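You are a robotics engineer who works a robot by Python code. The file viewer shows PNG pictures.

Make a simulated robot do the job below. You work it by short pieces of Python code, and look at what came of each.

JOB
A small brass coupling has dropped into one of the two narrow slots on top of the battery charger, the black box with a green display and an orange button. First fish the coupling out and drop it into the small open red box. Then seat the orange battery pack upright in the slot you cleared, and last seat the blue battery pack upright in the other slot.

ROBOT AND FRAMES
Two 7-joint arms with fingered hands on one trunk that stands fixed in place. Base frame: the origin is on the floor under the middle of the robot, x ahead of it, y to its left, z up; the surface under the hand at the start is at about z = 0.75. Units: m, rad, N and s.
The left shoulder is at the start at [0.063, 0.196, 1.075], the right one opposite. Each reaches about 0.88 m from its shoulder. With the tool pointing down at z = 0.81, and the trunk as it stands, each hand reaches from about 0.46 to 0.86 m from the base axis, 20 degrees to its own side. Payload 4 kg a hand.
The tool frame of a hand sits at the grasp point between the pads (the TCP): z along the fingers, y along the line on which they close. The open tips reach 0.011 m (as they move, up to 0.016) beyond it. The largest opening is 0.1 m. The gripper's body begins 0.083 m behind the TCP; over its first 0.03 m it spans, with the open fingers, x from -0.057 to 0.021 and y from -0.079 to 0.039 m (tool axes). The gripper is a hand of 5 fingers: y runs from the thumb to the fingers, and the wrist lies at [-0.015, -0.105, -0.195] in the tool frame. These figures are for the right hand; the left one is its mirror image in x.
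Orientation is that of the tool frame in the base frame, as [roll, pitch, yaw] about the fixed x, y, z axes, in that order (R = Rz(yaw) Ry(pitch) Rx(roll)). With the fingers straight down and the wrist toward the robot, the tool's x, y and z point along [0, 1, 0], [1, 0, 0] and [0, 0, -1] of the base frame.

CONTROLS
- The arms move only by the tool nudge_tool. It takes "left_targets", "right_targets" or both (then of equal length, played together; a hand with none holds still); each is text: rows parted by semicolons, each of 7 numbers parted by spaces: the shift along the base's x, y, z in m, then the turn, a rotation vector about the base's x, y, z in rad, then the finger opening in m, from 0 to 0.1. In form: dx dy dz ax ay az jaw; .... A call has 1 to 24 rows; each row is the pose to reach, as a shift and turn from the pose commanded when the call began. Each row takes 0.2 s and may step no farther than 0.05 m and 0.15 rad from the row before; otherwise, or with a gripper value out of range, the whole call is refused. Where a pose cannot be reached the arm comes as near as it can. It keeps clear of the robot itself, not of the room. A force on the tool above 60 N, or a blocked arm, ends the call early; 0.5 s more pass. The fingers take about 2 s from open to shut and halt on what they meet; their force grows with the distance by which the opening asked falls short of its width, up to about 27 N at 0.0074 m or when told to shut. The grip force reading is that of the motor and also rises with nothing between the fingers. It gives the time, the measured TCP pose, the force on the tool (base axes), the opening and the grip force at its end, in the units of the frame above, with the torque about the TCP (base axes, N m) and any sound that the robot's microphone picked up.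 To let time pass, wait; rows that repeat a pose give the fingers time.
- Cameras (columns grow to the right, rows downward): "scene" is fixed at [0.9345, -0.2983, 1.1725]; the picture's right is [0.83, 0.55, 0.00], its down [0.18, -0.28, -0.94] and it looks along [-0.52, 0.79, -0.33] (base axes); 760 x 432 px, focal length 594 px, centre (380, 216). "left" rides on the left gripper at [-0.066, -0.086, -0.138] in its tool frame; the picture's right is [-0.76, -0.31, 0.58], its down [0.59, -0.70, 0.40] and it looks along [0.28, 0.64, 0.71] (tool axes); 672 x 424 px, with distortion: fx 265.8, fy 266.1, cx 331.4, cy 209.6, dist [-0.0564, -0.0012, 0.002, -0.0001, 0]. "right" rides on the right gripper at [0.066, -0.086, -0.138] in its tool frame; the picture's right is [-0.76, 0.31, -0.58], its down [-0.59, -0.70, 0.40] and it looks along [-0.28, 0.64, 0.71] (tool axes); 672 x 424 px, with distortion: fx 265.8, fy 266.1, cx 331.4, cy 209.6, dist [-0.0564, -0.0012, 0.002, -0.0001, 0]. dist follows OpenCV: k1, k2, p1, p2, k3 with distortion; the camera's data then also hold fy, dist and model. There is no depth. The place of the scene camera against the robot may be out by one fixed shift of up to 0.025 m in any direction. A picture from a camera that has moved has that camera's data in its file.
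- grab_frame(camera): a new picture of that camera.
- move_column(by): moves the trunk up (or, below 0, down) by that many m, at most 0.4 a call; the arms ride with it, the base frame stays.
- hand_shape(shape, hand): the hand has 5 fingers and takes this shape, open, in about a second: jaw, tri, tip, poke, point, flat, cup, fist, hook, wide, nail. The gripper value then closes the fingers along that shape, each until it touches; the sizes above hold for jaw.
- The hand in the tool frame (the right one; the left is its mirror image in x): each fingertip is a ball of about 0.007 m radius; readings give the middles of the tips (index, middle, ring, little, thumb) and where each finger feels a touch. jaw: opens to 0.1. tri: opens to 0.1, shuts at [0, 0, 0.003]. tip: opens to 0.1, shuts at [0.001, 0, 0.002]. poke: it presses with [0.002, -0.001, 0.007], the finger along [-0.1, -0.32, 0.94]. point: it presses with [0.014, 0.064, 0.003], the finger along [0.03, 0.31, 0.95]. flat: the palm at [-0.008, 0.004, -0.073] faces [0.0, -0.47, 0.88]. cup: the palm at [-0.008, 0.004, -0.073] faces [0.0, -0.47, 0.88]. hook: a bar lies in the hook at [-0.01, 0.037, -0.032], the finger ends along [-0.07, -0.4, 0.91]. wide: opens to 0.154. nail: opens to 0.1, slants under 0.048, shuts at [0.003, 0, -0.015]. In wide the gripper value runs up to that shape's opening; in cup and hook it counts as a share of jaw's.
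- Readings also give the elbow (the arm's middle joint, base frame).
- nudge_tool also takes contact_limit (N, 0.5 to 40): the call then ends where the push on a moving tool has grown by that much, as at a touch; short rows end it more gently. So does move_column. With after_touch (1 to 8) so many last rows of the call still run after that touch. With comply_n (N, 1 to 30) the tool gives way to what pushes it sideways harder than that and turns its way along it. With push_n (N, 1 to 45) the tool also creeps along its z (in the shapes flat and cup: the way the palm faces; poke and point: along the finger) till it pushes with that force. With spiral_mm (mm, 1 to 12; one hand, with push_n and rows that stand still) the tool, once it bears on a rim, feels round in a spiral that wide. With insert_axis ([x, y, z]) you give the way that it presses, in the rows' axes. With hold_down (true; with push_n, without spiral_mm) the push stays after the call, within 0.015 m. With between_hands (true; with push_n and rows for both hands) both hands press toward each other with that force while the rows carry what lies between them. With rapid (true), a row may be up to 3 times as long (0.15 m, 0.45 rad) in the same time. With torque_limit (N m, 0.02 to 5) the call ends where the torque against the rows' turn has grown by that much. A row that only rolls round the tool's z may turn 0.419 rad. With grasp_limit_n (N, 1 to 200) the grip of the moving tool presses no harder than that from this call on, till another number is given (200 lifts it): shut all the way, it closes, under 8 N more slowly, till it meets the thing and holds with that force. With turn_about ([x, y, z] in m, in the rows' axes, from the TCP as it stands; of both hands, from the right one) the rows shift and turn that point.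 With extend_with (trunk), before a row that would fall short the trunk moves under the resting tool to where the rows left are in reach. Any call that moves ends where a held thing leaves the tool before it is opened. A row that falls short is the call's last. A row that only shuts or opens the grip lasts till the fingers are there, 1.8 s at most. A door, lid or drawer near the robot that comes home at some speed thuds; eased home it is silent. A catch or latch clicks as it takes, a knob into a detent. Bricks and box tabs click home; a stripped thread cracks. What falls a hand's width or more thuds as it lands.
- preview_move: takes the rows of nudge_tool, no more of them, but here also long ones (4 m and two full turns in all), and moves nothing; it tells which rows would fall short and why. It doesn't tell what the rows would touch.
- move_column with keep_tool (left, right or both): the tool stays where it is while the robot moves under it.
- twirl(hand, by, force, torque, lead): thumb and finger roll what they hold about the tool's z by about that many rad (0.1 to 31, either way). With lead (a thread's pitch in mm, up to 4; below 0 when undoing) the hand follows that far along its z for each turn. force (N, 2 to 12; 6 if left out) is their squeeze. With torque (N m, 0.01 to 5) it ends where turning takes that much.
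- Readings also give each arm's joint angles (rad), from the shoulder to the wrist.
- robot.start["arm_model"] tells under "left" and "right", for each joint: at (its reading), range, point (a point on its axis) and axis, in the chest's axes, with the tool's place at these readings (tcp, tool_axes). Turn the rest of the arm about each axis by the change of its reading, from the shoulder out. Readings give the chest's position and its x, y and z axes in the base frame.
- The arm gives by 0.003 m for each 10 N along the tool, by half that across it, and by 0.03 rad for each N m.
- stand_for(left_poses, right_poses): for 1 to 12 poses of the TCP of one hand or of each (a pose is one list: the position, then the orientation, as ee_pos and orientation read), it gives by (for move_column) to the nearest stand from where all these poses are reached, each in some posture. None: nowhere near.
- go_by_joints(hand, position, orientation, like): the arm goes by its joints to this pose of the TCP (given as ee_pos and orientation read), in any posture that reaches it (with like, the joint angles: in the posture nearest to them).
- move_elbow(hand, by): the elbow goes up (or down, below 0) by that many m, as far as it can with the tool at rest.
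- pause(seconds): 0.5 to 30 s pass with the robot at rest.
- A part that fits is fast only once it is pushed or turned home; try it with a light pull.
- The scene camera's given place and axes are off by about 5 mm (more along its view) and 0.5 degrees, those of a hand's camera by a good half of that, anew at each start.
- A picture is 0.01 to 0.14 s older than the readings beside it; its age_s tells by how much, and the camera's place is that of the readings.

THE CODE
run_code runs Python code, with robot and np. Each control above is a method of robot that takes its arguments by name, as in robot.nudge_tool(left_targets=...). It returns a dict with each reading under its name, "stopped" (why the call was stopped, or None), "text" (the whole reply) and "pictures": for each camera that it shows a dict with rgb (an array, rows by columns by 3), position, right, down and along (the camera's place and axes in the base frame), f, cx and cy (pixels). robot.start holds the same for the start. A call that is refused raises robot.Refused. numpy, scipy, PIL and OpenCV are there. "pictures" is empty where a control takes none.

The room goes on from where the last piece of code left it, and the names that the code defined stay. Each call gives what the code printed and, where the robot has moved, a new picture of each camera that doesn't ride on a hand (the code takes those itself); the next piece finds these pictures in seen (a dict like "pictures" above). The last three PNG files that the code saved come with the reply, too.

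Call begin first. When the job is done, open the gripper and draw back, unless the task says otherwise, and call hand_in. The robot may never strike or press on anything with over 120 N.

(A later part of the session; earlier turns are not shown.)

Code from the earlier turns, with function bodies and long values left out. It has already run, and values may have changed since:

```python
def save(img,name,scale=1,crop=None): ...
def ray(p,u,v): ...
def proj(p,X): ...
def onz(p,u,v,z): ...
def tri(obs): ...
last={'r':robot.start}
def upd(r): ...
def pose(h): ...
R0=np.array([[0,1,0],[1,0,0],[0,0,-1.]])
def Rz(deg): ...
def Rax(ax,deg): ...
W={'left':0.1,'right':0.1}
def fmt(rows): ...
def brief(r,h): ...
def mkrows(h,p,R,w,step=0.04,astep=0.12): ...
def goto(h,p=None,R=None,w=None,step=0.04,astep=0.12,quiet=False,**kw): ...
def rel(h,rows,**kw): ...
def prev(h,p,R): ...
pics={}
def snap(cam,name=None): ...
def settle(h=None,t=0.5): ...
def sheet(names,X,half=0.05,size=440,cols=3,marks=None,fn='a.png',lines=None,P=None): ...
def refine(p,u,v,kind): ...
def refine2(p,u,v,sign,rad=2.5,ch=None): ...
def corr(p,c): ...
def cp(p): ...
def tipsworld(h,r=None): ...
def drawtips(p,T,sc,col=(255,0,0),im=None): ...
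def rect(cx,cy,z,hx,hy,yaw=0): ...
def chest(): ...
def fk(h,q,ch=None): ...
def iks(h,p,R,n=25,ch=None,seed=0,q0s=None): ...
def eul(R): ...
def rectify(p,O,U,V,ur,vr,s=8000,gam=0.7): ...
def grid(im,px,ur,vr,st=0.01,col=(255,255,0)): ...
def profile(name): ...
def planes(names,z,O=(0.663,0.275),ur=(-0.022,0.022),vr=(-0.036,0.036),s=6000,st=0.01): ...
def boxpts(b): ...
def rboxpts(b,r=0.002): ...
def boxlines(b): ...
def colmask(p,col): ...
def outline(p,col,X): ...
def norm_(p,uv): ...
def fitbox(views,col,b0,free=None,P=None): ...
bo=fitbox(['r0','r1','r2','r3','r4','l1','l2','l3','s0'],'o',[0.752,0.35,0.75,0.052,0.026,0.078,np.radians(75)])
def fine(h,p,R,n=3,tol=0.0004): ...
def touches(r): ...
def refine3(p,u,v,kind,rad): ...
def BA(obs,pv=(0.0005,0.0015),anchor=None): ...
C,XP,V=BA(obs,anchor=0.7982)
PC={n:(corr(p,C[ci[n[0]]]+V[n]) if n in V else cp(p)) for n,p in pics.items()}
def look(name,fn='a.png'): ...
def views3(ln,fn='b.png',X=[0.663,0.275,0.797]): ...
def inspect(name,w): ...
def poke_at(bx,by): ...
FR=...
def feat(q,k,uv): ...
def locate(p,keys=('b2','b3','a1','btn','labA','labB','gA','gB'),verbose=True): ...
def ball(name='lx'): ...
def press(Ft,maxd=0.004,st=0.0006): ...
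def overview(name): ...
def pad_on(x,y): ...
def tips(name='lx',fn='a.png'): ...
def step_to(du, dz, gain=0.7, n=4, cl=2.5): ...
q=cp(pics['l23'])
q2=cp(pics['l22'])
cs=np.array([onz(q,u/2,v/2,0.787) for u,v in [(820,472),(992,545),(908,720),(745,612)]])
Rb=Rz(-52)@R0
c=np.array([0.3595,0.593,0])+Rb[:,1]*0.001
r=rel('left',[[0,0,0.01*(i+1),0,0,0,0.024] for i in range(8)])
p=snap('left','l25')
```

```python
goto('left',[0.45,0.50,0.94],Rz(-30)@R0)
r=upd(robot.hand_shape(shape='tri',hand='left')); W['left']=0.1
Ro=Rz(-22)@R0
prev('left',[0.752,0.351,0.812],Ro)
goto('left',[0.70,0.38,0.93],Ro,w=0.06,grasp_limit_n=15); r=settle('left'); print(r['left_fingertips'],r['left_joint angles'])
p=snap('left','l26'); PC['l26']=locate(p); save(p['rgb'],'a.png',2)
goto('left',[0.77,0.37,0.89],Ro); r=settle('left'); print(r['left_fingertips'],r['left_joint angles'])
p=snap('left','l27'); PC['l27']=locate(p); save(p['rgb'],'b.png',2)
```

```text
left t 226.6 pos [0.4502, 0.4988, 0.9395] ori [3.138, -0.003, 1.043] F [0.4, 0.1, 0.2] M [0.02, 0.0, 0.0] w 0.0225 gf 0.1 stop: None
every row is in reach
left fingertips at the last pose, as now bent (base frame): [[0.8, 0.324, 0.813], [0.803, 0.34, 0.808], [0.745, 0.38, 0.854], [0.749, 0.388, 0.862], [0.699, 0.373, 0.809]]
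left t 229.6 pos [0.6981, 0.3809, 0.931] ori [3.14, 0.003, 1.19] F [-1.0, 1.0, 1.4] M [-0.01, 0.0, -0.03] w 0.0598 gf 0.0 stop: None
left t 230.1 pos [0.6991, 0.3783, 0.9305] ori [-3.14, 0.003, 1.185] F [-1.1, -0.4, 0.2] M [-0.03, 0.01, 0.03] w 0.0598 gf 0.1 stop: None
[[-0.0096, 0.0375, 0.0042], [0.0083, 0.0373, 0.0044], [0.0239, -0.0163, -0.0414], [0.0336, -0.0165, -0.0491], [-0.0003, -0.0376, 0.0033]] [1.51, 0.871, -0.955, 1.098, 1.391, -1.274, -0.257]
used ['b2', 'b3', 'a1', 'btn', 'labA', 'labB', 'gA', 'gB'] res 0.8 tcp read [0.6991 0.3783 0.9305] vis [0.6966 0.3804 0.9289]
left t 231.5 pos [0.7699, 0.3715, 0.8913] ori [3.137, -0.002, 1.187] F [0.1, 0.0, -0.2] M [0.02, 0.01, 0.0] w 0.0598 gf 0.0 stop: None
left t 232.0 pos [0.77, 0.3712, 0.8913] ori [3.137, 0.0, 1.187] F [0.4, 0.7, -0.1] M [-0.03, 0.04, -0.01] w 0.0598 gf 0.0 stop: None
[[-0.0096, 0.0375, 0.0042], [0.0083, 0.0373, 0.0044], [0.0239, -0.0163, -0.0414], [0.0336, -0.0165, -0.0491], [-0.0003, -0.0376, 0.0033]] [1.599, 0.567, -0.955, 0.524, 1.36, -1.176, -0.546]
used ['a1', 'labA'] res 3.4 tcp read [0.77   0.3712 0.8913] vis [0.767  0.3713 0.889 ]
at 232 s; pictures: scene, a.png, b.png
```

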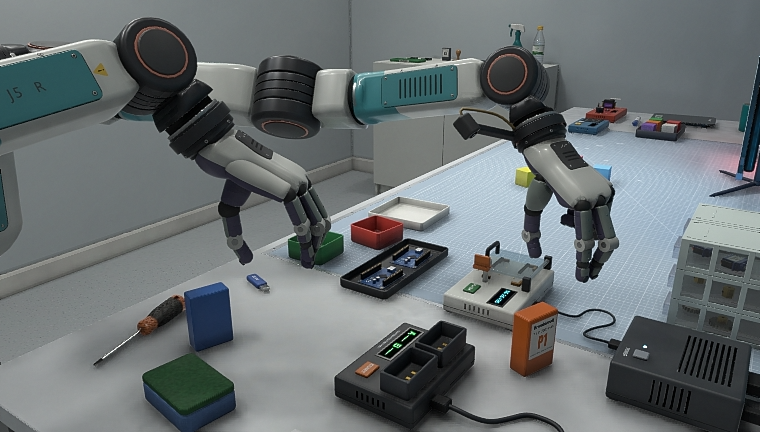

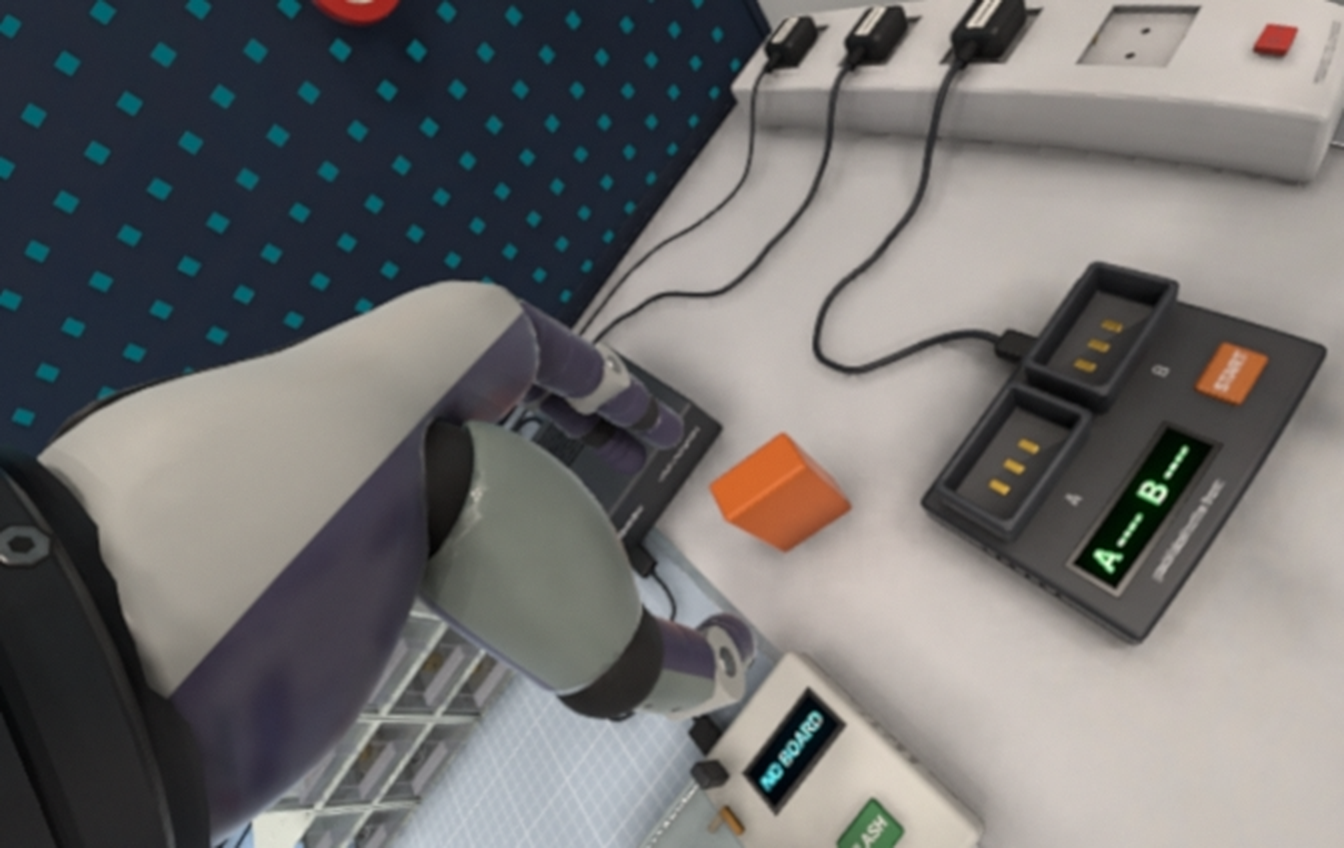

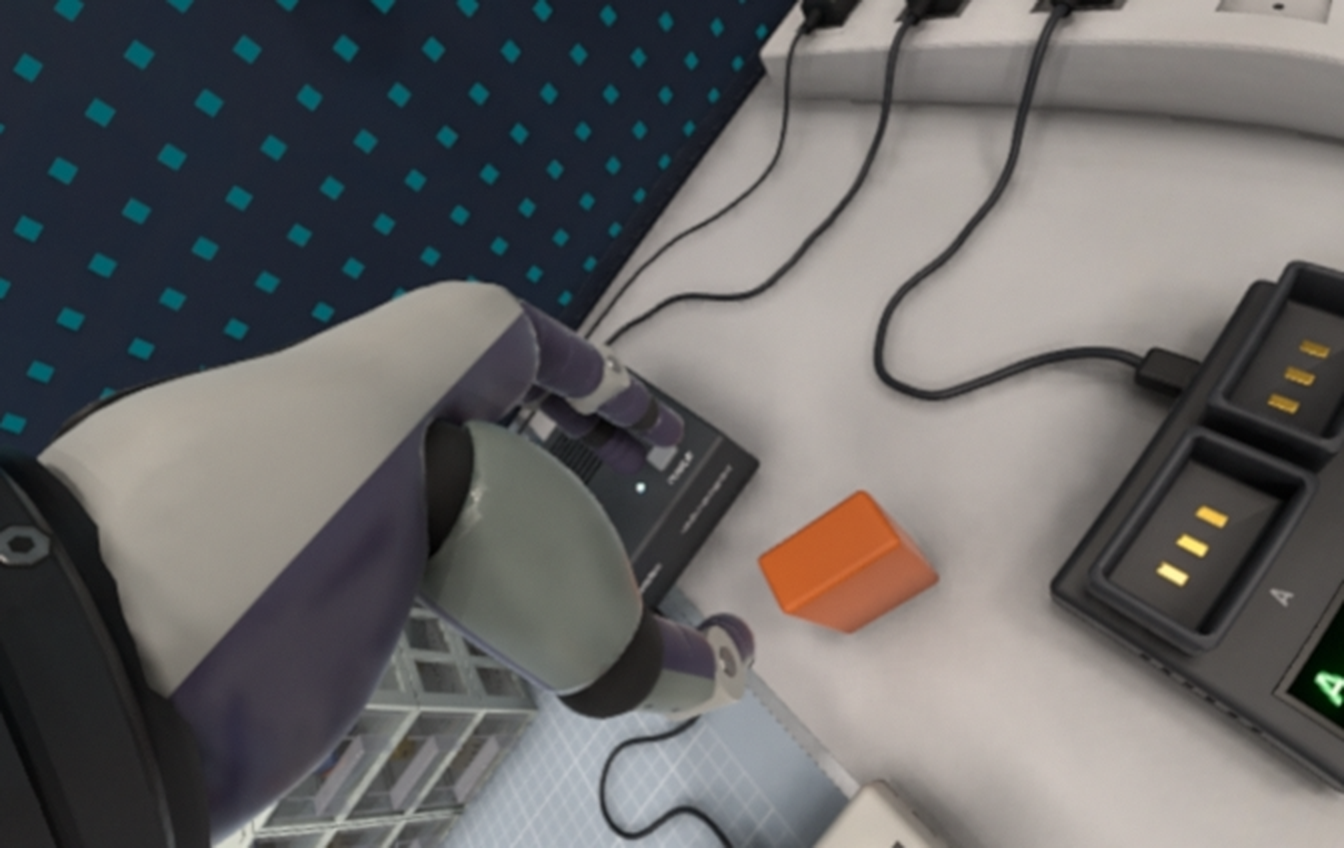

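```python
PC['l27']=cp(pics['l27'])
bo=fitbox(['r1','r2','r3','l2','l3','l26','l27','s0'],'o',bo)
tg=np.array([bo[0],bo[1],bo[2]+bo[5]-0.015]); print(tg)
Ro=Rz(np.degrees(bo[6])-90)@R0
goto('left',tg+[0,0,0.045],Ro,w=0.055); settle()
r=goto('left',tg,Ro,step=0.005,contact_limit=3); r=settle('left'); print(touches(r))
p=snap('left','l28'); PC['l28']=q=locate(p)
print('pack centre in tool',q['R_vis'].T@(tg-q['tcp_vis']))
sheet(['l28'],tg-[0,0,0.02],0.08,P=PC,lines=boxlines(bo),cols=1,size=800)
```

```text
[0.7522 0.3515 0.753  0.0502 0.0251 0.0766 1.1907] yaw 68.22380534375208 med 0.27602458100578
[0.7522 0.3515 0.8145]
left t 233.7 pos [0.7503, 0.354, 0.8604] ori [3.137, -0.002, 1.187] F [-0.3, 0.1, -0.4] M [-0.01, 0.02, 0.02] w 0.0562 gf 0.1 stop: None
left t 236.8 pos [0.7535, 0.3523, 0.8125] ori [-3.138, -0.003, 1.194] F [-0.5, -1.1, -0.2] M [0.0, -0.03, 0.03] w 0.0564 gf 0.1 stop: None
left t 237.3 pos [0.7533, 0.3525, 0.8127] ori [-3.137, -0.005, 1.194] F [0.2, -0.2, -0.5] M [-0.01, -0.03, 0.01] w 0.0564 gf 0.1 stop: None
['left_mean force: [-0.06, -0.04, 0.32]', 'right_mean force: [0.36, -0.26, -0.13]']
used ['labA'] res 0.1 tcp read [0.7533 0.3525 0.8127] vis [0.7505 0.3512 0.8128]
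pack centre in tool [ 0.0009  0.0014 -0.0017]
at 237 s; pictures: scene, a.png
```

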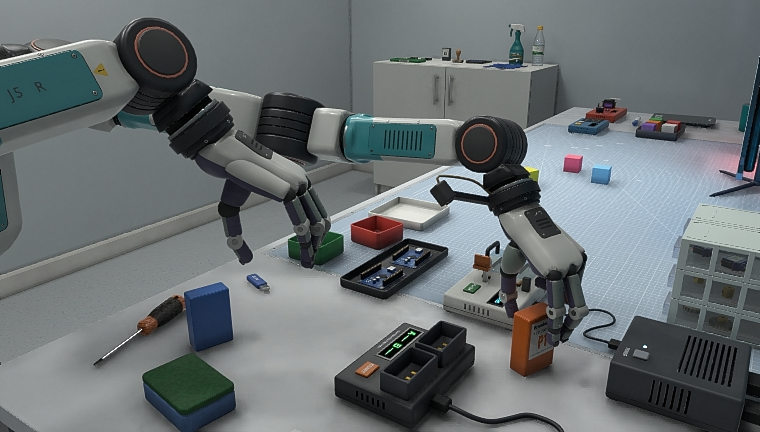

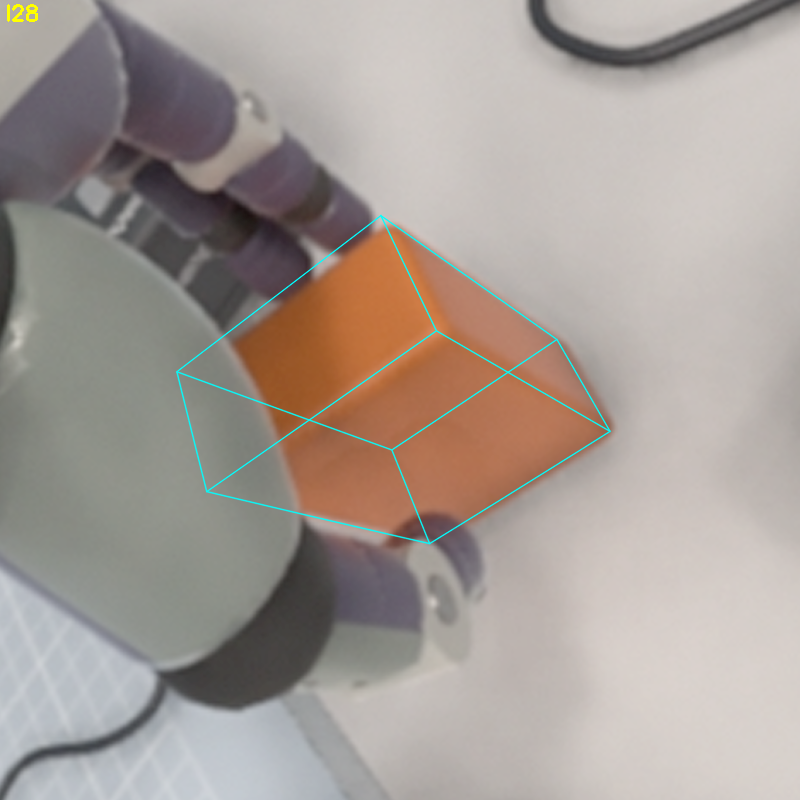

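```python
r=rel('left',[[0,0,0,0,0,0,0.034]],grasp_limit_n=5); print(touches(r))
r=rel('left',[[0,0,0,0,0,0,0.0]],grasp_limit_n=5); r=settle('left'); print(touches(r),r['left_fingertips'])
r=rel('left',[[0,0,0,0,0,0,0.0]]*3,grasp_limit_n=12); r=settle('left'); print(touches(r),r['left_fingertips'])
r=rel('left',[[0,0,z,0,0,0,0.0] for z in (0.002,0.005,0.01,0.02,0.03)]); r=settle('left'); print(touches(r),r['left_fingertips'])
p=snap('left','l29'); save(p['rgb'],'a.png',2)
```

```text
left t 238.8 pos [0.7538, 0.3521, 0.8129] ori [-3.137, -0.005, 1.194] F [-0.4, -0.5, -0.1] M [0.03, 0.0, -0.01] w 0.0347 gf 0.0 stop: None
['left_mean force: [-0.11, 0.03, 0.07]', 'right_mean force: [-0.23, 0.07, 0.15]']
left t 239.9 pos [0.7537, 0.3519, 0.8126] ori [-3.137, -0.005, 1.194] F [0.4, -0.1, 0.2] M [0.0, 0.0, -0.01] w 0.0229 gf 5.1 stop: None
left t 240.4 pos [0.7522, 0.354, 0.8127] ori [-3.137, -0.005, 1.194] F [0.2, 0.0, 0.0] M [0.02, -0.01, 0.0] w 0.021 gf 4.7 stop: None
['left_mean force: [0.17, -0.18, 0.22]', 'left_touch: [[-0.008, 0.0112, 0.0049], [0.0094, 0.0109, 0.004], -, -, [0.0002, -0.0149, 0.0032]]', 'right_mean force: [0.24, 0.11, -0.11]'] [[-0.0092, 0.0168, 0.0037], [0.0084, 0.0158, 0.0032], [0.0229, -0.0185, -0.0494], [0.0312, -0.0172, -0.058], [0.0006, -0.021, 0.0023]]
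left t 241.1 pos [0.7528, 0.351, 0.8126] ori [-3.137, -0.005, 1.193] F [0.0, 0.1, 0.3] M [-0.02, -0.02, 0.01] w 0.0207 gf 11.8 stop: None
left t 241.7 pos [0.7529, 0.351, 0.8126] ori [-3.137, -0.003, 1.193] F [0.3, -0.6, -0.5] M [-0.01, 0.0, -0.02] w 0.0207 gf 12.1 stop: None
['left_mean force: [0.12, -0.11, -0.13]', 'left_touch: [[-0.0085, 0.0119, 0.0039], [0.0077, 0.0117, 0.0035], -, -, [-0.0012, -0.0151, 0.0034]]', 'right_mean force: [-0.06, 0.29, -0.13]'] [[-0.0077, 0.0158, 0.0038], [0.0084, 0.0158, 0.0032], [0.0235, -0.0197, -0.0532], [0.032, -0.0183, -0.0616], [-0.0005, -0.0198, 0.0035]]
left t 243.0 pos [0.7537, 0.3506, 0.8423] ori [-3.137, -0.005, 1.194] F [0.3, 0.4, -0.6] M [0.01, 0.01, 0.0] w 0.0207 gf 12.1 stop: None
left t 243.5 pos [0.7539, 0.3508, 0.8421] ori [-3.137, -0.005, 1.194] F [0.8, 0.1, -0.8] M [-0.02, 0.0, -0.01] w 0.0207 gf 12.2 stop: None
['left_mean force: [-0.12, -0.29, -1.25]', 'left_touch: [[-0.0082, 0.0121, 0.0039], [0.0071, 0.0106, 0.0036], -, -, [-0.0011, -0.0148, 0.0027]]', 'right_mean force: [0.04, 0.02, 0.03]'] [[-0.0077, 0.0158, 0.0038], [0.0084, 0.0158, 0.0032], [0.0235, -0.0197, -0.0532], [0.032, -0.0183, -0.0616], [-0.0005, -0.0198, 0.0035]]
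at 243 s; pictures: scene, a.png
```

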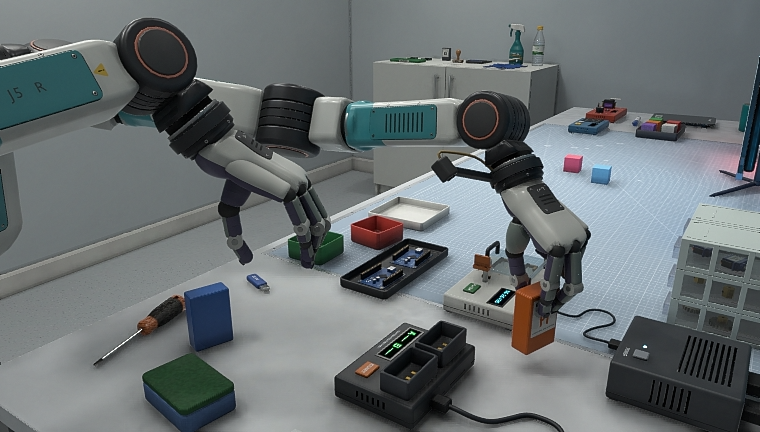

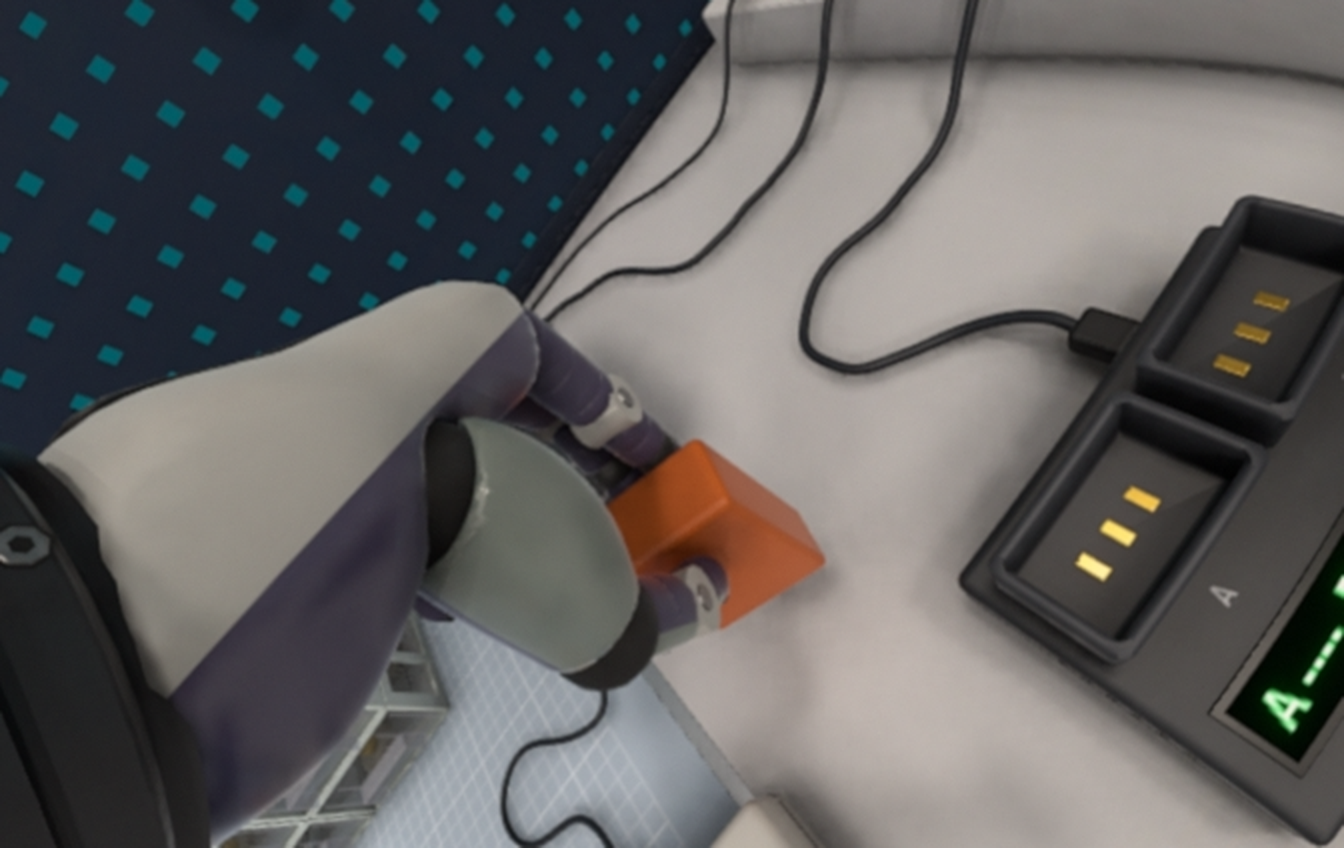

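```python
goto('right',[0.55,0.03,0.93],Rz(45)@R0)
goto('right',[0.64,0.04,0.90],Rz(50)@R0)
goto('left',[0.752,0.35,0.895],None,step=0.02)
r=goto('left',[0.664,0.2754,0.893],R0,step=0.02,astep=0.06); r=settle('left'); print(touches(r))
def trio(tag):
    p=snap('left','l'+tag); PC['l'+tag]=locate(p)
    p=snap('right','r'+tag); PC['r'+tag]=locate(p,('btn','labA','labB','gA','gB','b2'))
    p=snap('scene','s'+tag); PC['s'+tag]=cp(p)
    return ['l'+tag,'r'+tag,'s'+tag]
vs=trio('30')
sheet(vs,[0.663,0.2754,0.84],0.09,P=PC,size=520)
```

```text
right t 244.7 pos [0.5508, 0.0307, 0.9281] ori [3.137, 0.001, 2.356] F [0.5, 0.4, -0.7] M [0.0, -0.03, 0.02] w 0.0511 gf 0.1 stop: None
right t 246.0 pos [0.6418, 0.0381, 0.9019] ori [-3.136, 0.0, 2.442] F [-0.1, -0.3, 0.2] M [-0.01, 0.0, -0.01] w 0.0511 gf 0.2 stop: None
left t 247.1 pos [0.7529, 0.3528, 0.8943] ori [-3.133, -0.004, 1.195] F [0.2, 0.6, -0.9] M [0.0, 0.02, -0.02] w 0.0201 gf 12.2 stop: None
left t 249.0 pos [0.6622, 0.2724, 0.8926] ori [3.133, 0.002, 1.566] F [0.9, -0.3, -1.4] M [-0.03, -0.01, -0.02] w 0.0181 gf 12.1 stop: None
left t 249.5 pos [0.6623, 0.2724, 0.8927] ori [3.132, 0.002, 1.564] F [0.6, -0.8, -1.5] M [-0.02, 0.03, -0.01] w 0.0181 gf 11.9 stop: None
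['left_mean force: [0.08, -0.24, -1.46]', 'left_touch: [[-0.0087, 0.0098, 0.0043], [0.0095, 0.0106, 0.0034], -, -, [-0.0013, -0.0153, 0.0027]]', 'right_mean force: [-0.2, -0.11, -0.24]']
used ['b2', 'b3', 'btn', 'labA', 'labB', 'gA', 'gB'] res 1.3 tcp read [0.6623 0.2724 0.8927] vis [0.6603 0.2743 0.8916]
used ['btn', 'labA', 'labB', 'gA', 'gB', 'b2'] res 2.1 tcp read [0.642  0.038  0.9016] vis [0.6405 0.0377 0.9032]
at 249 s; pictures: scene, a.png
```

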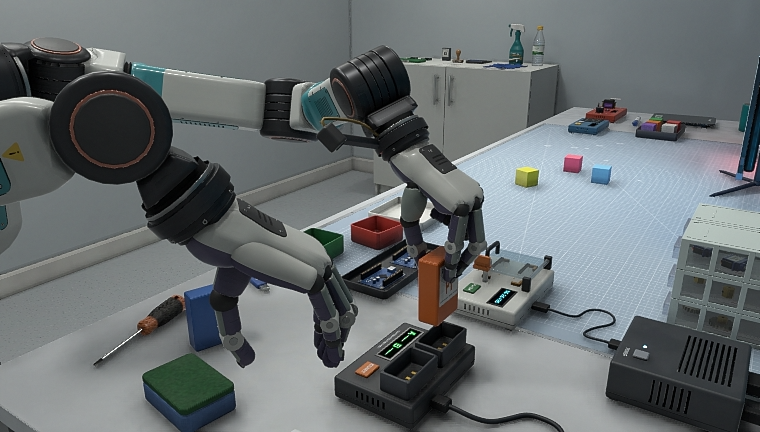

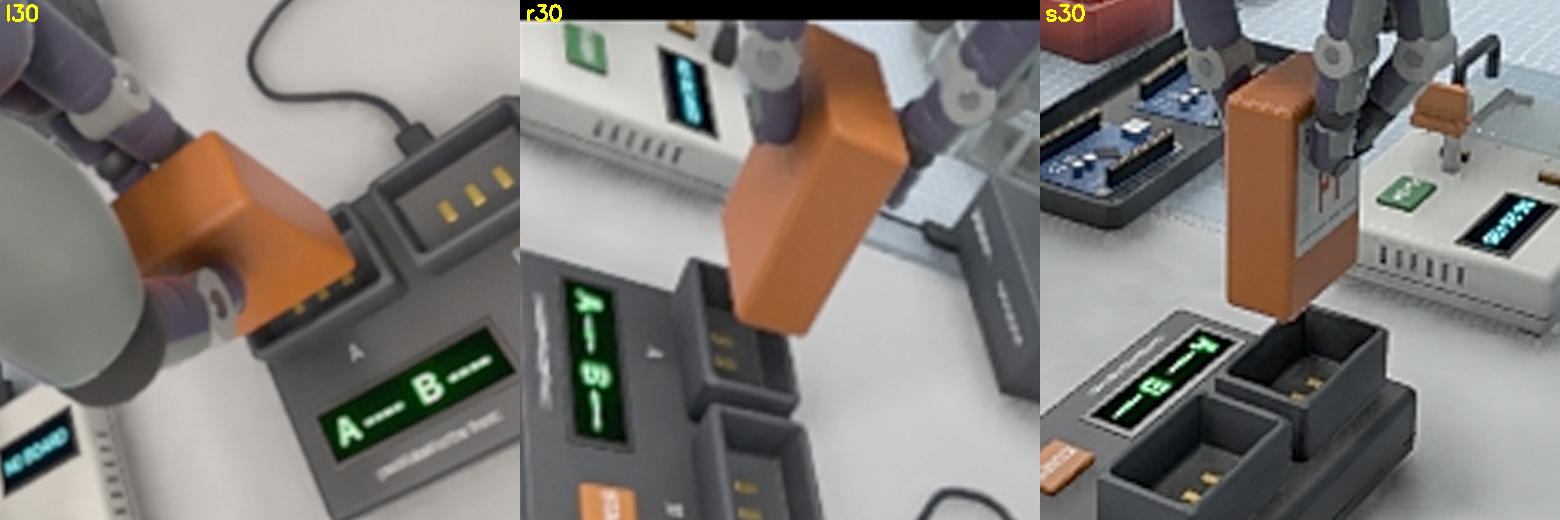

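```python
# tie the scene camera to the charger
q=cp(pics['s30']); o={}
for k in ('btn','gA','gB','b2','a1'):
    uv=proj(q,XP[k])[0]; d=np.dot(XP[k]-q['position'],q['along'])
    r_=refine(q,*uv,k) if k=='btn' else refine3(q,*uv,FR[k][0],FR[k][1]*594/d*0.7)
    print(k,np.round(np.array(r_)-uv,2))
bp=fitbox(vs,'o',[0.659,0.275,0.832,0.050,0.0248,0.0766,np.pi/2,0.001,0.001],free=[0,1,2,6,7,8])
bp2=fitbox(vs[:2],'o',bp,free=[0,1,2,6,7,8])
slotA=[rect(0.663,0.2754,0.8045,0.0147,0.0277)]; slotB=[rect(0.6628,0.2036,0.8045,0.0147,0.0277)]
sheet(vs,[0.663,0.2754,0.84],0.075,P=PC,size=520,lines=boxlines(bp)+slotA+slotB)
```

```text
btn [1.13 0.05]
gA [2.36 0.24]
gB [1.61 0.29]
b2 [0.   0.46]
a1 [ 1.27 -0.33]
[ 0.6583  0.2733  0.8307  0.05    0.0248  0.0766  1.5644 -0.0171  0.0062] yaw 89.63548541035541 med 0.7468918080605818
[ 0.6582  0.2732  0.8309  0.05    0.0248  0.0766  1.5623 -0.0152  0.0042] yaw 89.51197606702374 med 0.4813920942165293
at 249 s; pictures: a.png
```

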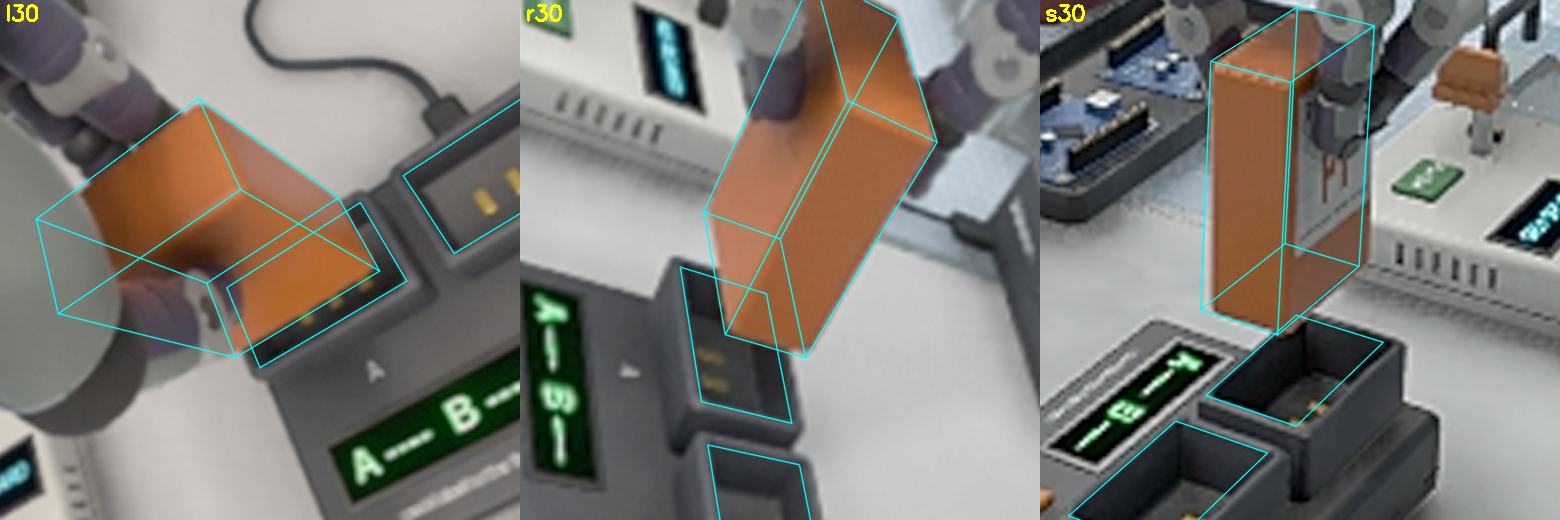

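```python
C[2,4]-=1.3/594
print(proj(cp(pics['s30']),XP['btn']),refine(cp(pics['s30']),*proj(cp(pics['s30']),XP['btn'])[0],'btn'))
rows=[[0.0042*min(1,(i+1)/2),0.0013*min(1,(i+1)/2),-0.020*(i+1)/6,0.012*min(1,(i+1)/2),-0.003*min(1,(i+1)/2),0.006*min(1,(i+1)/2),0] for i in range(6)]
r=rel('left',rows,contact_limit=3); r=settle('left'); print(touches(r))
vs=trio('31')
b0=bp.copy(); b0[:3]+=[0.004,0.002,-0.02]
bp=fitbox(vs,'o',b0,free=[0,1,2,6,7,8])
sheet(vs,[0.663,0.2754,0.83],0.07,P=PC,size=520,lines=boxlines(bp)+slotA+slotB)
```

```text
[[366.8059 368.6851]] (366.6368743495127, 368.7406921184596)
left t 251.2 pos [0.668, 0.2751, 0.8747] ori [3.13, -0.011, 1.57] F [0.3, 0.2, -1.5] M [-0.03, 0.05, 0.0] w 0.0181 gf 11.8 stop: None
left t 251.7 pos [0.6682, 0.2758, 0.8757] ori [3.13, -0.011, 1.57] F [0.1, -0.5, -2.0] M [-0.02, -0.02, 0.0] w 0.0181 gf 12.2 stop: None
['left_mean force: [0.18, 0.13, -1.32]', 'left_touch: [[-0.0087, 0.0116, 0.0042], [0.0088, 0.0113, 0.004], -, -, [-0.0009, -0.0155, 0.0022]]', 'right_mean force: [0.08, -0.46, -0.41]']
used ['b2', 'b3', 'btn', 'labA', 'labB', 'gA', 'gB'] res 1.1 tcp read [0.6682 0.2758 0.8757] vis [0.6648 0.2769 0.8739]
used ['btn', 'labA', 'labB', 'gA', 'gB', 'b2'] res 1.6 tcp read [0.642  0.0379 0.9016] vis [0.6407 0.0378 0.9029]
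[ 0.6629  0.2765  0.8131  0.05    0.0248  0.0766  1.5689 -0.0049  0.0007] yaw 89.89009989723209 med 0.7166357299856259
at 252 s; pictures: scene, a.png
```

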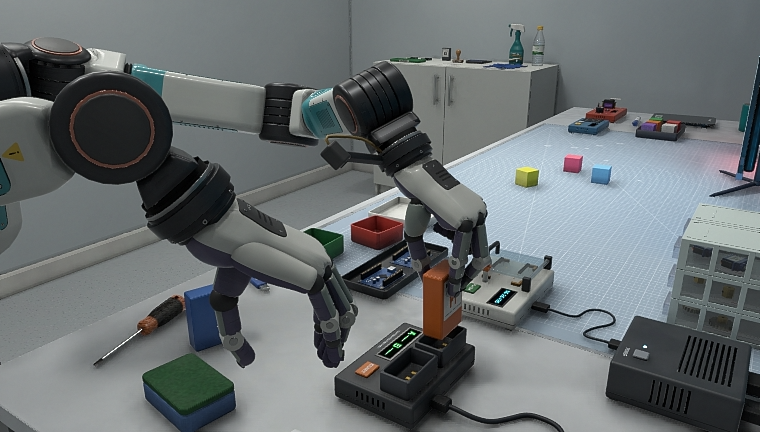

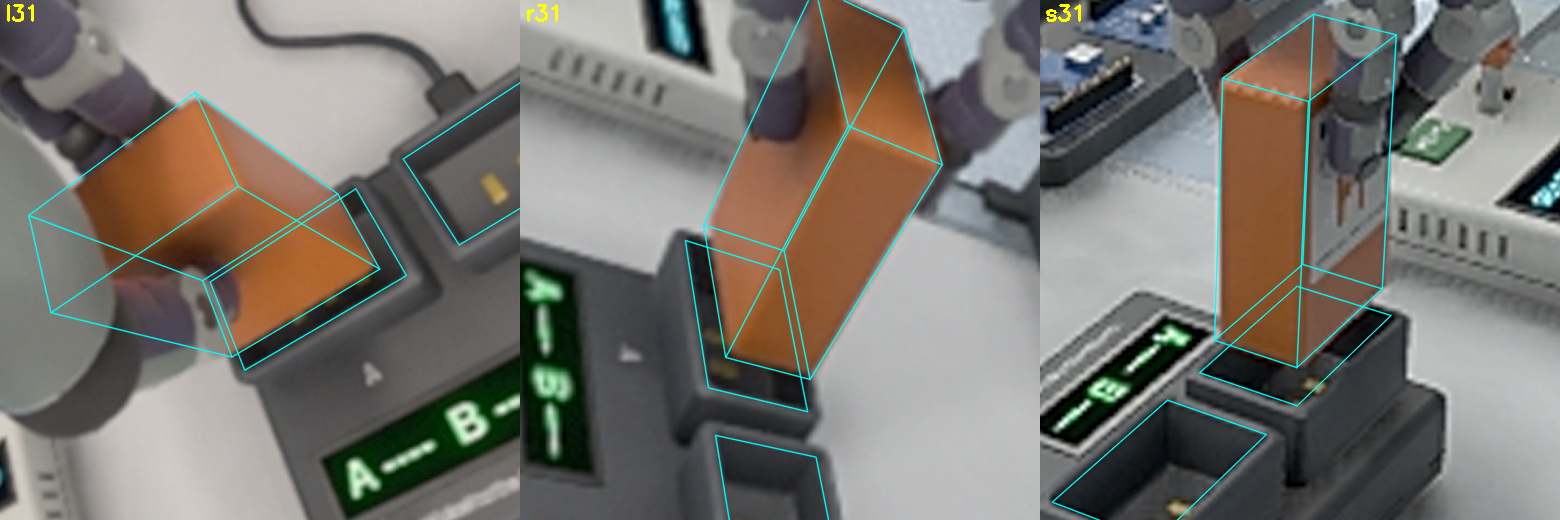

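```python
rows=[[-0.0003*min(1,(i+1)/2),-0.0009*min(1,(i+1)/2),-0.002*(i+1),0,0,0,0] for i in range(11)]+[[-0.0003,-0.0009,-0.022-0.001*(i+1),0,0,0,0] for i in range(11)]
r=rel('left',rows,contact_limit=3.5); r=settle('left'); print(touches(r))
vs=trio('32')
b0=bp.copy(); b0[2]+=PC['l32']['tcp_vis'][2]-PC['l31']['tcp_vis'][2]; print(b0)
sheet(vs,[0.663,0.2754,0.82],0.07,P=PC,size=520,lines=boxlines(b0)+slotA+slotB)
```

```text
left t 256.3 pos [0.6669, 0.2744, 0.8463] ori [3.132, -0.009, 1.57] F [0.2, 0.1, -0.4] M [0.0, 0.07, -0.04] w 0.0189 gf 12.2 stop: stopped in row 21 (left hand): the force on the tool changed by as much as was asked; the commanded pose now lies on the row's line, as far along as the tool got
left t 256.8 pos [0.6685, 0.2749, 0.8468] ori [3.132, -0.009, 1.57] F [0.6, 0.0, -0.3] M [-0.05, 0.0, -0.01] w 0.0189 gf 11.9 stop: None
['left_mean force: [-0.11, 0.41, 0.15]', 'left_touch: [[-0.0086, 0.01, 0.0042], [0.009, 0.0115, 0.004], -, -, [-0.0008, -0.0151, 0.0029]]', 'right_mean force: [0.03, -0.08, -0.03]']
used ['b2', 'b3', 'btn', 'labB', 'gA'] res 9.1 tcp read [0.6685 0.2749 0.8468] vis [0.6657 0.2751 0.8497]
used ['btn', 'labA', 'labB', 'gB', 'b2'] res 6.5 tcp read [0.6424 0.0378 0.9019] vis [0.6413 0.0388 0.9027]
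[ 0.6629  0.2765  0.7889  0.05    0.0248  0.0766  1.5689 -0.0049  0.0007]
at 257 s; pictures: scene, a.png
```

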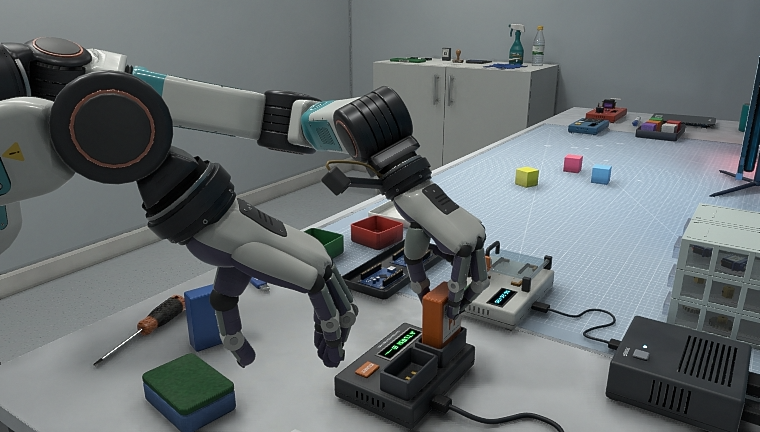

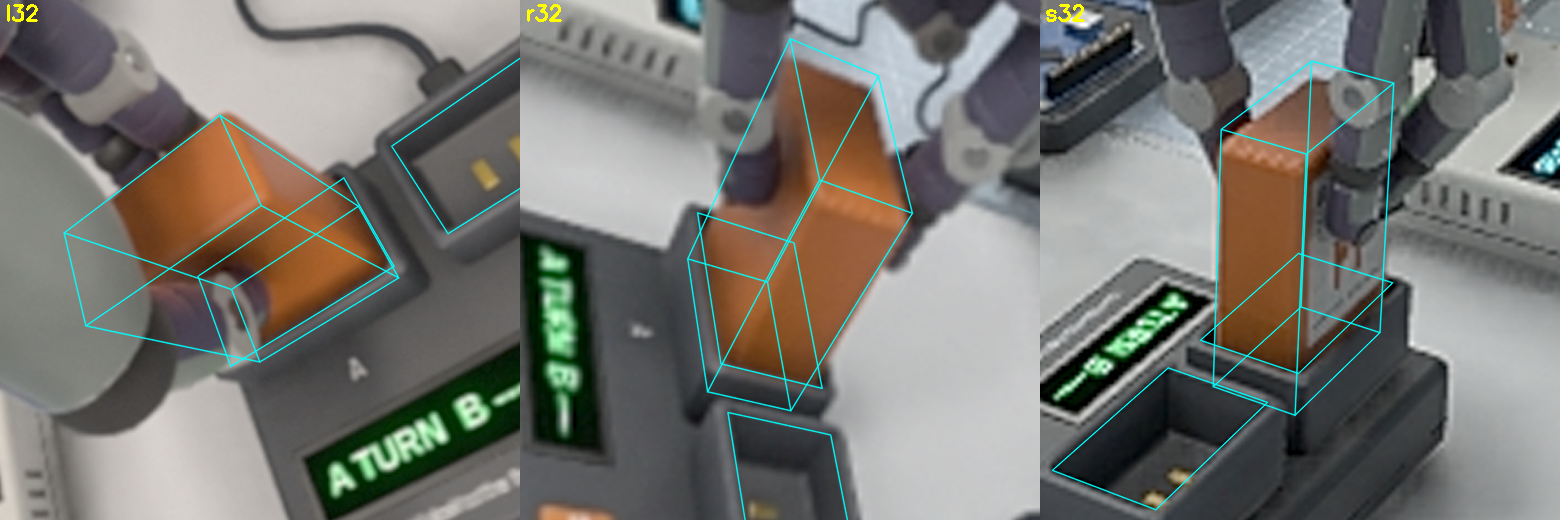

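```python
r=rel('left',[[0,0,z,0,0,0,0] for z in (0.002,0.005,0.01,0.015,0.02,0.026,0.034,0.045,0.055)],contact_limit=6); r=settle('left'); print(touches(r),r['left_joint angles'])
goto('right',[0.55,-0.05,0.95],Rz(30)@R0)
goto('right',[0.50,-0.22,0.98],R0)
for yaw in (-90,-110,-125):
    print(yaw); prev('left',[0.51,0.29,0.83],Rz(yaw)@R0)
for yaw in (55,70,90):
    print(yaw); prev('left',[0.51,0.29,0.83],Rz(yaw)@R0)
q=last['r']['left_joint angles']
for yaw in (-125,-110,-90,-45,0,30,55,70,90):
    print(yaw,end=' '); iks('left',np.array([0.51,0.29,0.815]),Rz(yaw)@R0,1,q0s=[q])
```

```text
left t 259.7 pos [0.6686, 0.2732, 0.9025] ori [3.13, -0.011, 1.569] F [-0.6, 0.7, -0.8] M [0.04, -0.03, 0.0] w 0.0189 gf 12.3 stop: None
left t 260.2 pos [0.6689, 0.2749, 0.9004] ori [3.13, -0.011, 1.572] F [-0.6, -1.0, -1.0] M [0.02, 0.0, -0.01] w 0.0189 gf 12.2 stop: None
['left_mean force: [0.13, -0.45, -1.41]', 'left_touch: [[-0.0088, 0.0118, 0.0036], [0.0087, 0.0109, 0.0035], -, -, [-0.0014, -0.0147, 0.0038]]', 'right_mean force: [-0.05, -0.08, -0.22]'] [1.41, 0.88, -1.035, 1.593, 0.986, -1.33, 0.62]
right t 262.3 pos [0.5517, -0.0525, 0.9487] ori [3.142, -0.001, 2.093] F [0.1, -0.4, 0.3] M [0.02, 0.01, 0.01] w 0.0511 gf 0.0 stop: None
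right t 263.8 pos [0.4984, -0.2205, 0.9816] ori [3.14, -0.001, 1.573] F [0.7, -0.9, -0.2] M [-0.01, -0.01, 0.02] w 0.0511 gf 0.0 stop: None
-90
every row is in reach
left fingertips at the last pose, as now bent (base frame): [[0.502, 0.274, 0.825], [0.52, 0.274, 0.825], [0.534, 0.309, 0.884], [0.543, 0.308, 0.891], [0.51, 0.31, 0.826]]
-110
every row is in reach
left fingertips at the last pose, as now bent (base frame): [[0.497, 0.278, 0.825], [0.514, 0.272, 0.825], [0.539, 0.3, 0.884], [0.547, 0.296, 0.891], [0.517, 0.309, 0.826]]
-125
every row is in reach
left fingertips at the last pose, as now bent (base frame): [[0.494, 0.282, 0.825], [0.509, 0.272, 0.825], [0.541, 0.292, 0.884], [0.547, 0.286, 0.891], [0.521, 0.307, 0.826]]
55
every row is in reach
left fingertips at the last pose, as now bent (base frame): [[0.527, 0.298, 0.825], [0.513, 0.308, 0.825], [0.481, 0.288, 0.884], [0.474, 0.294, 0.891], [0.5, 0.273, 0.826]]
70
every row is in reach
left fingertips at the last pose, as now bent (base frame): [[0.525, 0.302, 0.825], [0.508, 0.308, 0.825], [0.483, 0.28, 0.884], [0.475, 0.284, 0.891], [0.505, 0.271, 0.826]]
90
every row is in reach
left fingertips at the last pose, as now bent (base frame): [[0.52, 0.306, 0.825], [0.502, 0.306, 0.825], [0.488, 0.271, 0.884], [0.479, 0.272, 0.891], [0.512, 0.27, 0.826]]
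-125 [ 1.54  0.97 -1.47  1.37  2.11 -1.65 -1.78] margin 0.36 elbow [0.279 0.461 1.033]
-110 [ 1.42  1.04 -1.31  1.45  2.07 -1.54 -1.55] margin 0.47 elbow [0.256 0.476 1.018]
-90 [ 1.23  1.12 -1.08  1.59  1.97 -1.37 -1.21] margin 0.64 elbow [0.222 0.493 1.001]
-45 [ 0.95  1.29 -0.85  1.93  1.54 -0.99 -0.27] margin 0.59 elbow [0.162 0.518 1.002]
0 [ 1.15  1.3  -1.12  2.17  0.89 -1.15  0.94] margin 0.35 elbow [0.169 0.518 1.017]
30 [ 1.47  1.18 -1.47  2.19  0.77 -1.5   1.57] margin 0.32 elbow [0.217 0.501 1.032]
55 [ 1.74  1.03 -1.78  2.11  0.91 -1.71  2.05] margin 0.3 elbow [0.265 0.474 1.066]
70 [ 1.86  0.93 -1.92  2.03  1.07 -1.77  2.32] margin 0.24 elbow [0.29  0.453 1.089]
90 [ 1.95  0.81 -2.05  1.89  1.31 -1.79  2.62] margin 0.21 elbow [0.315 0.426 1.114]
at 264 s; pictures: scene
```

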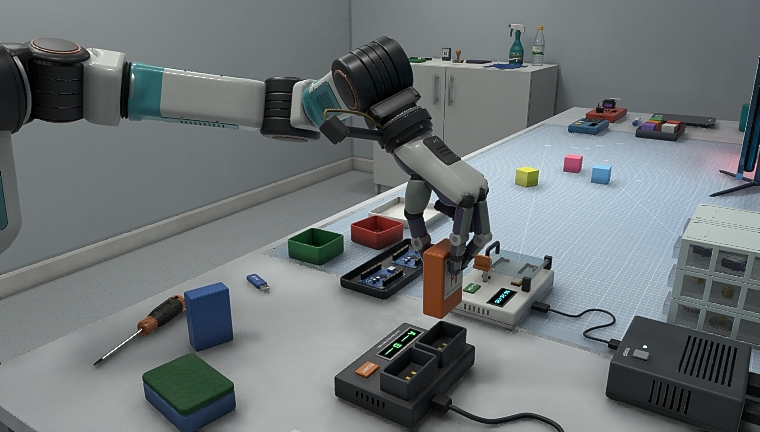

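```python
Rcur=pose('left')[1]
r=goto('left',[0.51,0.29,0.895],Rz(-60)@Rcur,step=0.02,astep=0.08)
r=goto('left',[0.51,0.29,0.84],Rz(-120)@Rcur,step=0.02,astep=0.08); r=settle('left'); print(touches(r),r['left_joint angles'])
z=r['left_ee_pos'][2]
rows=[[0,0,(0.820-z)*(i+1)/5,0,0,0,0] for i in range(5)]+[[0,0,0.820-z-0.001*(i+1),0,0,0,0] for i in range(12)]
r=rel('left',rows,contact_limit=3); r=settle('left'); print(touches(r))
p=snap('left','l33'); save(p['rgb'],'a.png',2)
```

```text
left t 267.2 pos [0.5111, 0.2912, 0.8956] ori [3.13, -0.008, 0.529] F [0.0, 0.0, -1.1] M [-0.03, 0.03, 0.0] w 0.02 gf 11.9 stop: None
left t 270.6 pos [0.5089, 0.2885, 0.8391] ori [3.134, -0.011, -0.528] F [0.3, -0.6, -0.9] M [0.0, 0.0, -0.01] w 0.0199 gf 11.6 stop: None
left t 271.1 pos [0.5105, 0.2884, 0.8387] ori [3.135, -0.013, -0.531] F [0.9, 0.5, -0.5] M [0.0, 0.01, 0.02] w 0.0203 gf 11.8 stop: None
['left_mean force: [-0.07, -0.09, -1.44]', 'left_touch: [[-0.0086, 0.0115, 0.0044], [0.0081, 0.0123, 0.0036], -, -, [-0.0005, -0.014, 0.0034]]', 'right_mean force: [0.24, -0.22, 0.04]'] [1.278, 0.946, -0.984, 1.415, 1.946, -1.794, -1.604]
left t 274.8 pos [0.5101, 0.2882, 0.812] ori [3.135, -0.013, -0.531] F [0.5, 0.1, 0.3] M [-0.01, 0.02, 0.02] w 0.0197 gf 11.8 stop: stopped in row 16 (left hand): the force on the tool changed by as much as was asked; the commanded pose now lies on the row's line, as far along as the tool got
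left t 275.3 pos [0.5101, 0.2882, 0.8121] ori [3.135, -0.013, -0.531] F [0.1, -0.3, -0.6] M [0.0, 0.0, 0.02] w 0.0197 gf 11.5 stop: None
['left_mean force: [-0.26, 0.29, -0.12]', 'left_touch: [[-0.0088, 0.0117, 0.0041], [0.0087, 0.0122, 0.0037], -, -, [-0.0012, -0.0137, 0.003]]', 'right_mean force: [-0.39, 0.28, 0.2]']
at 275 s; pictures: scene, a.png
```

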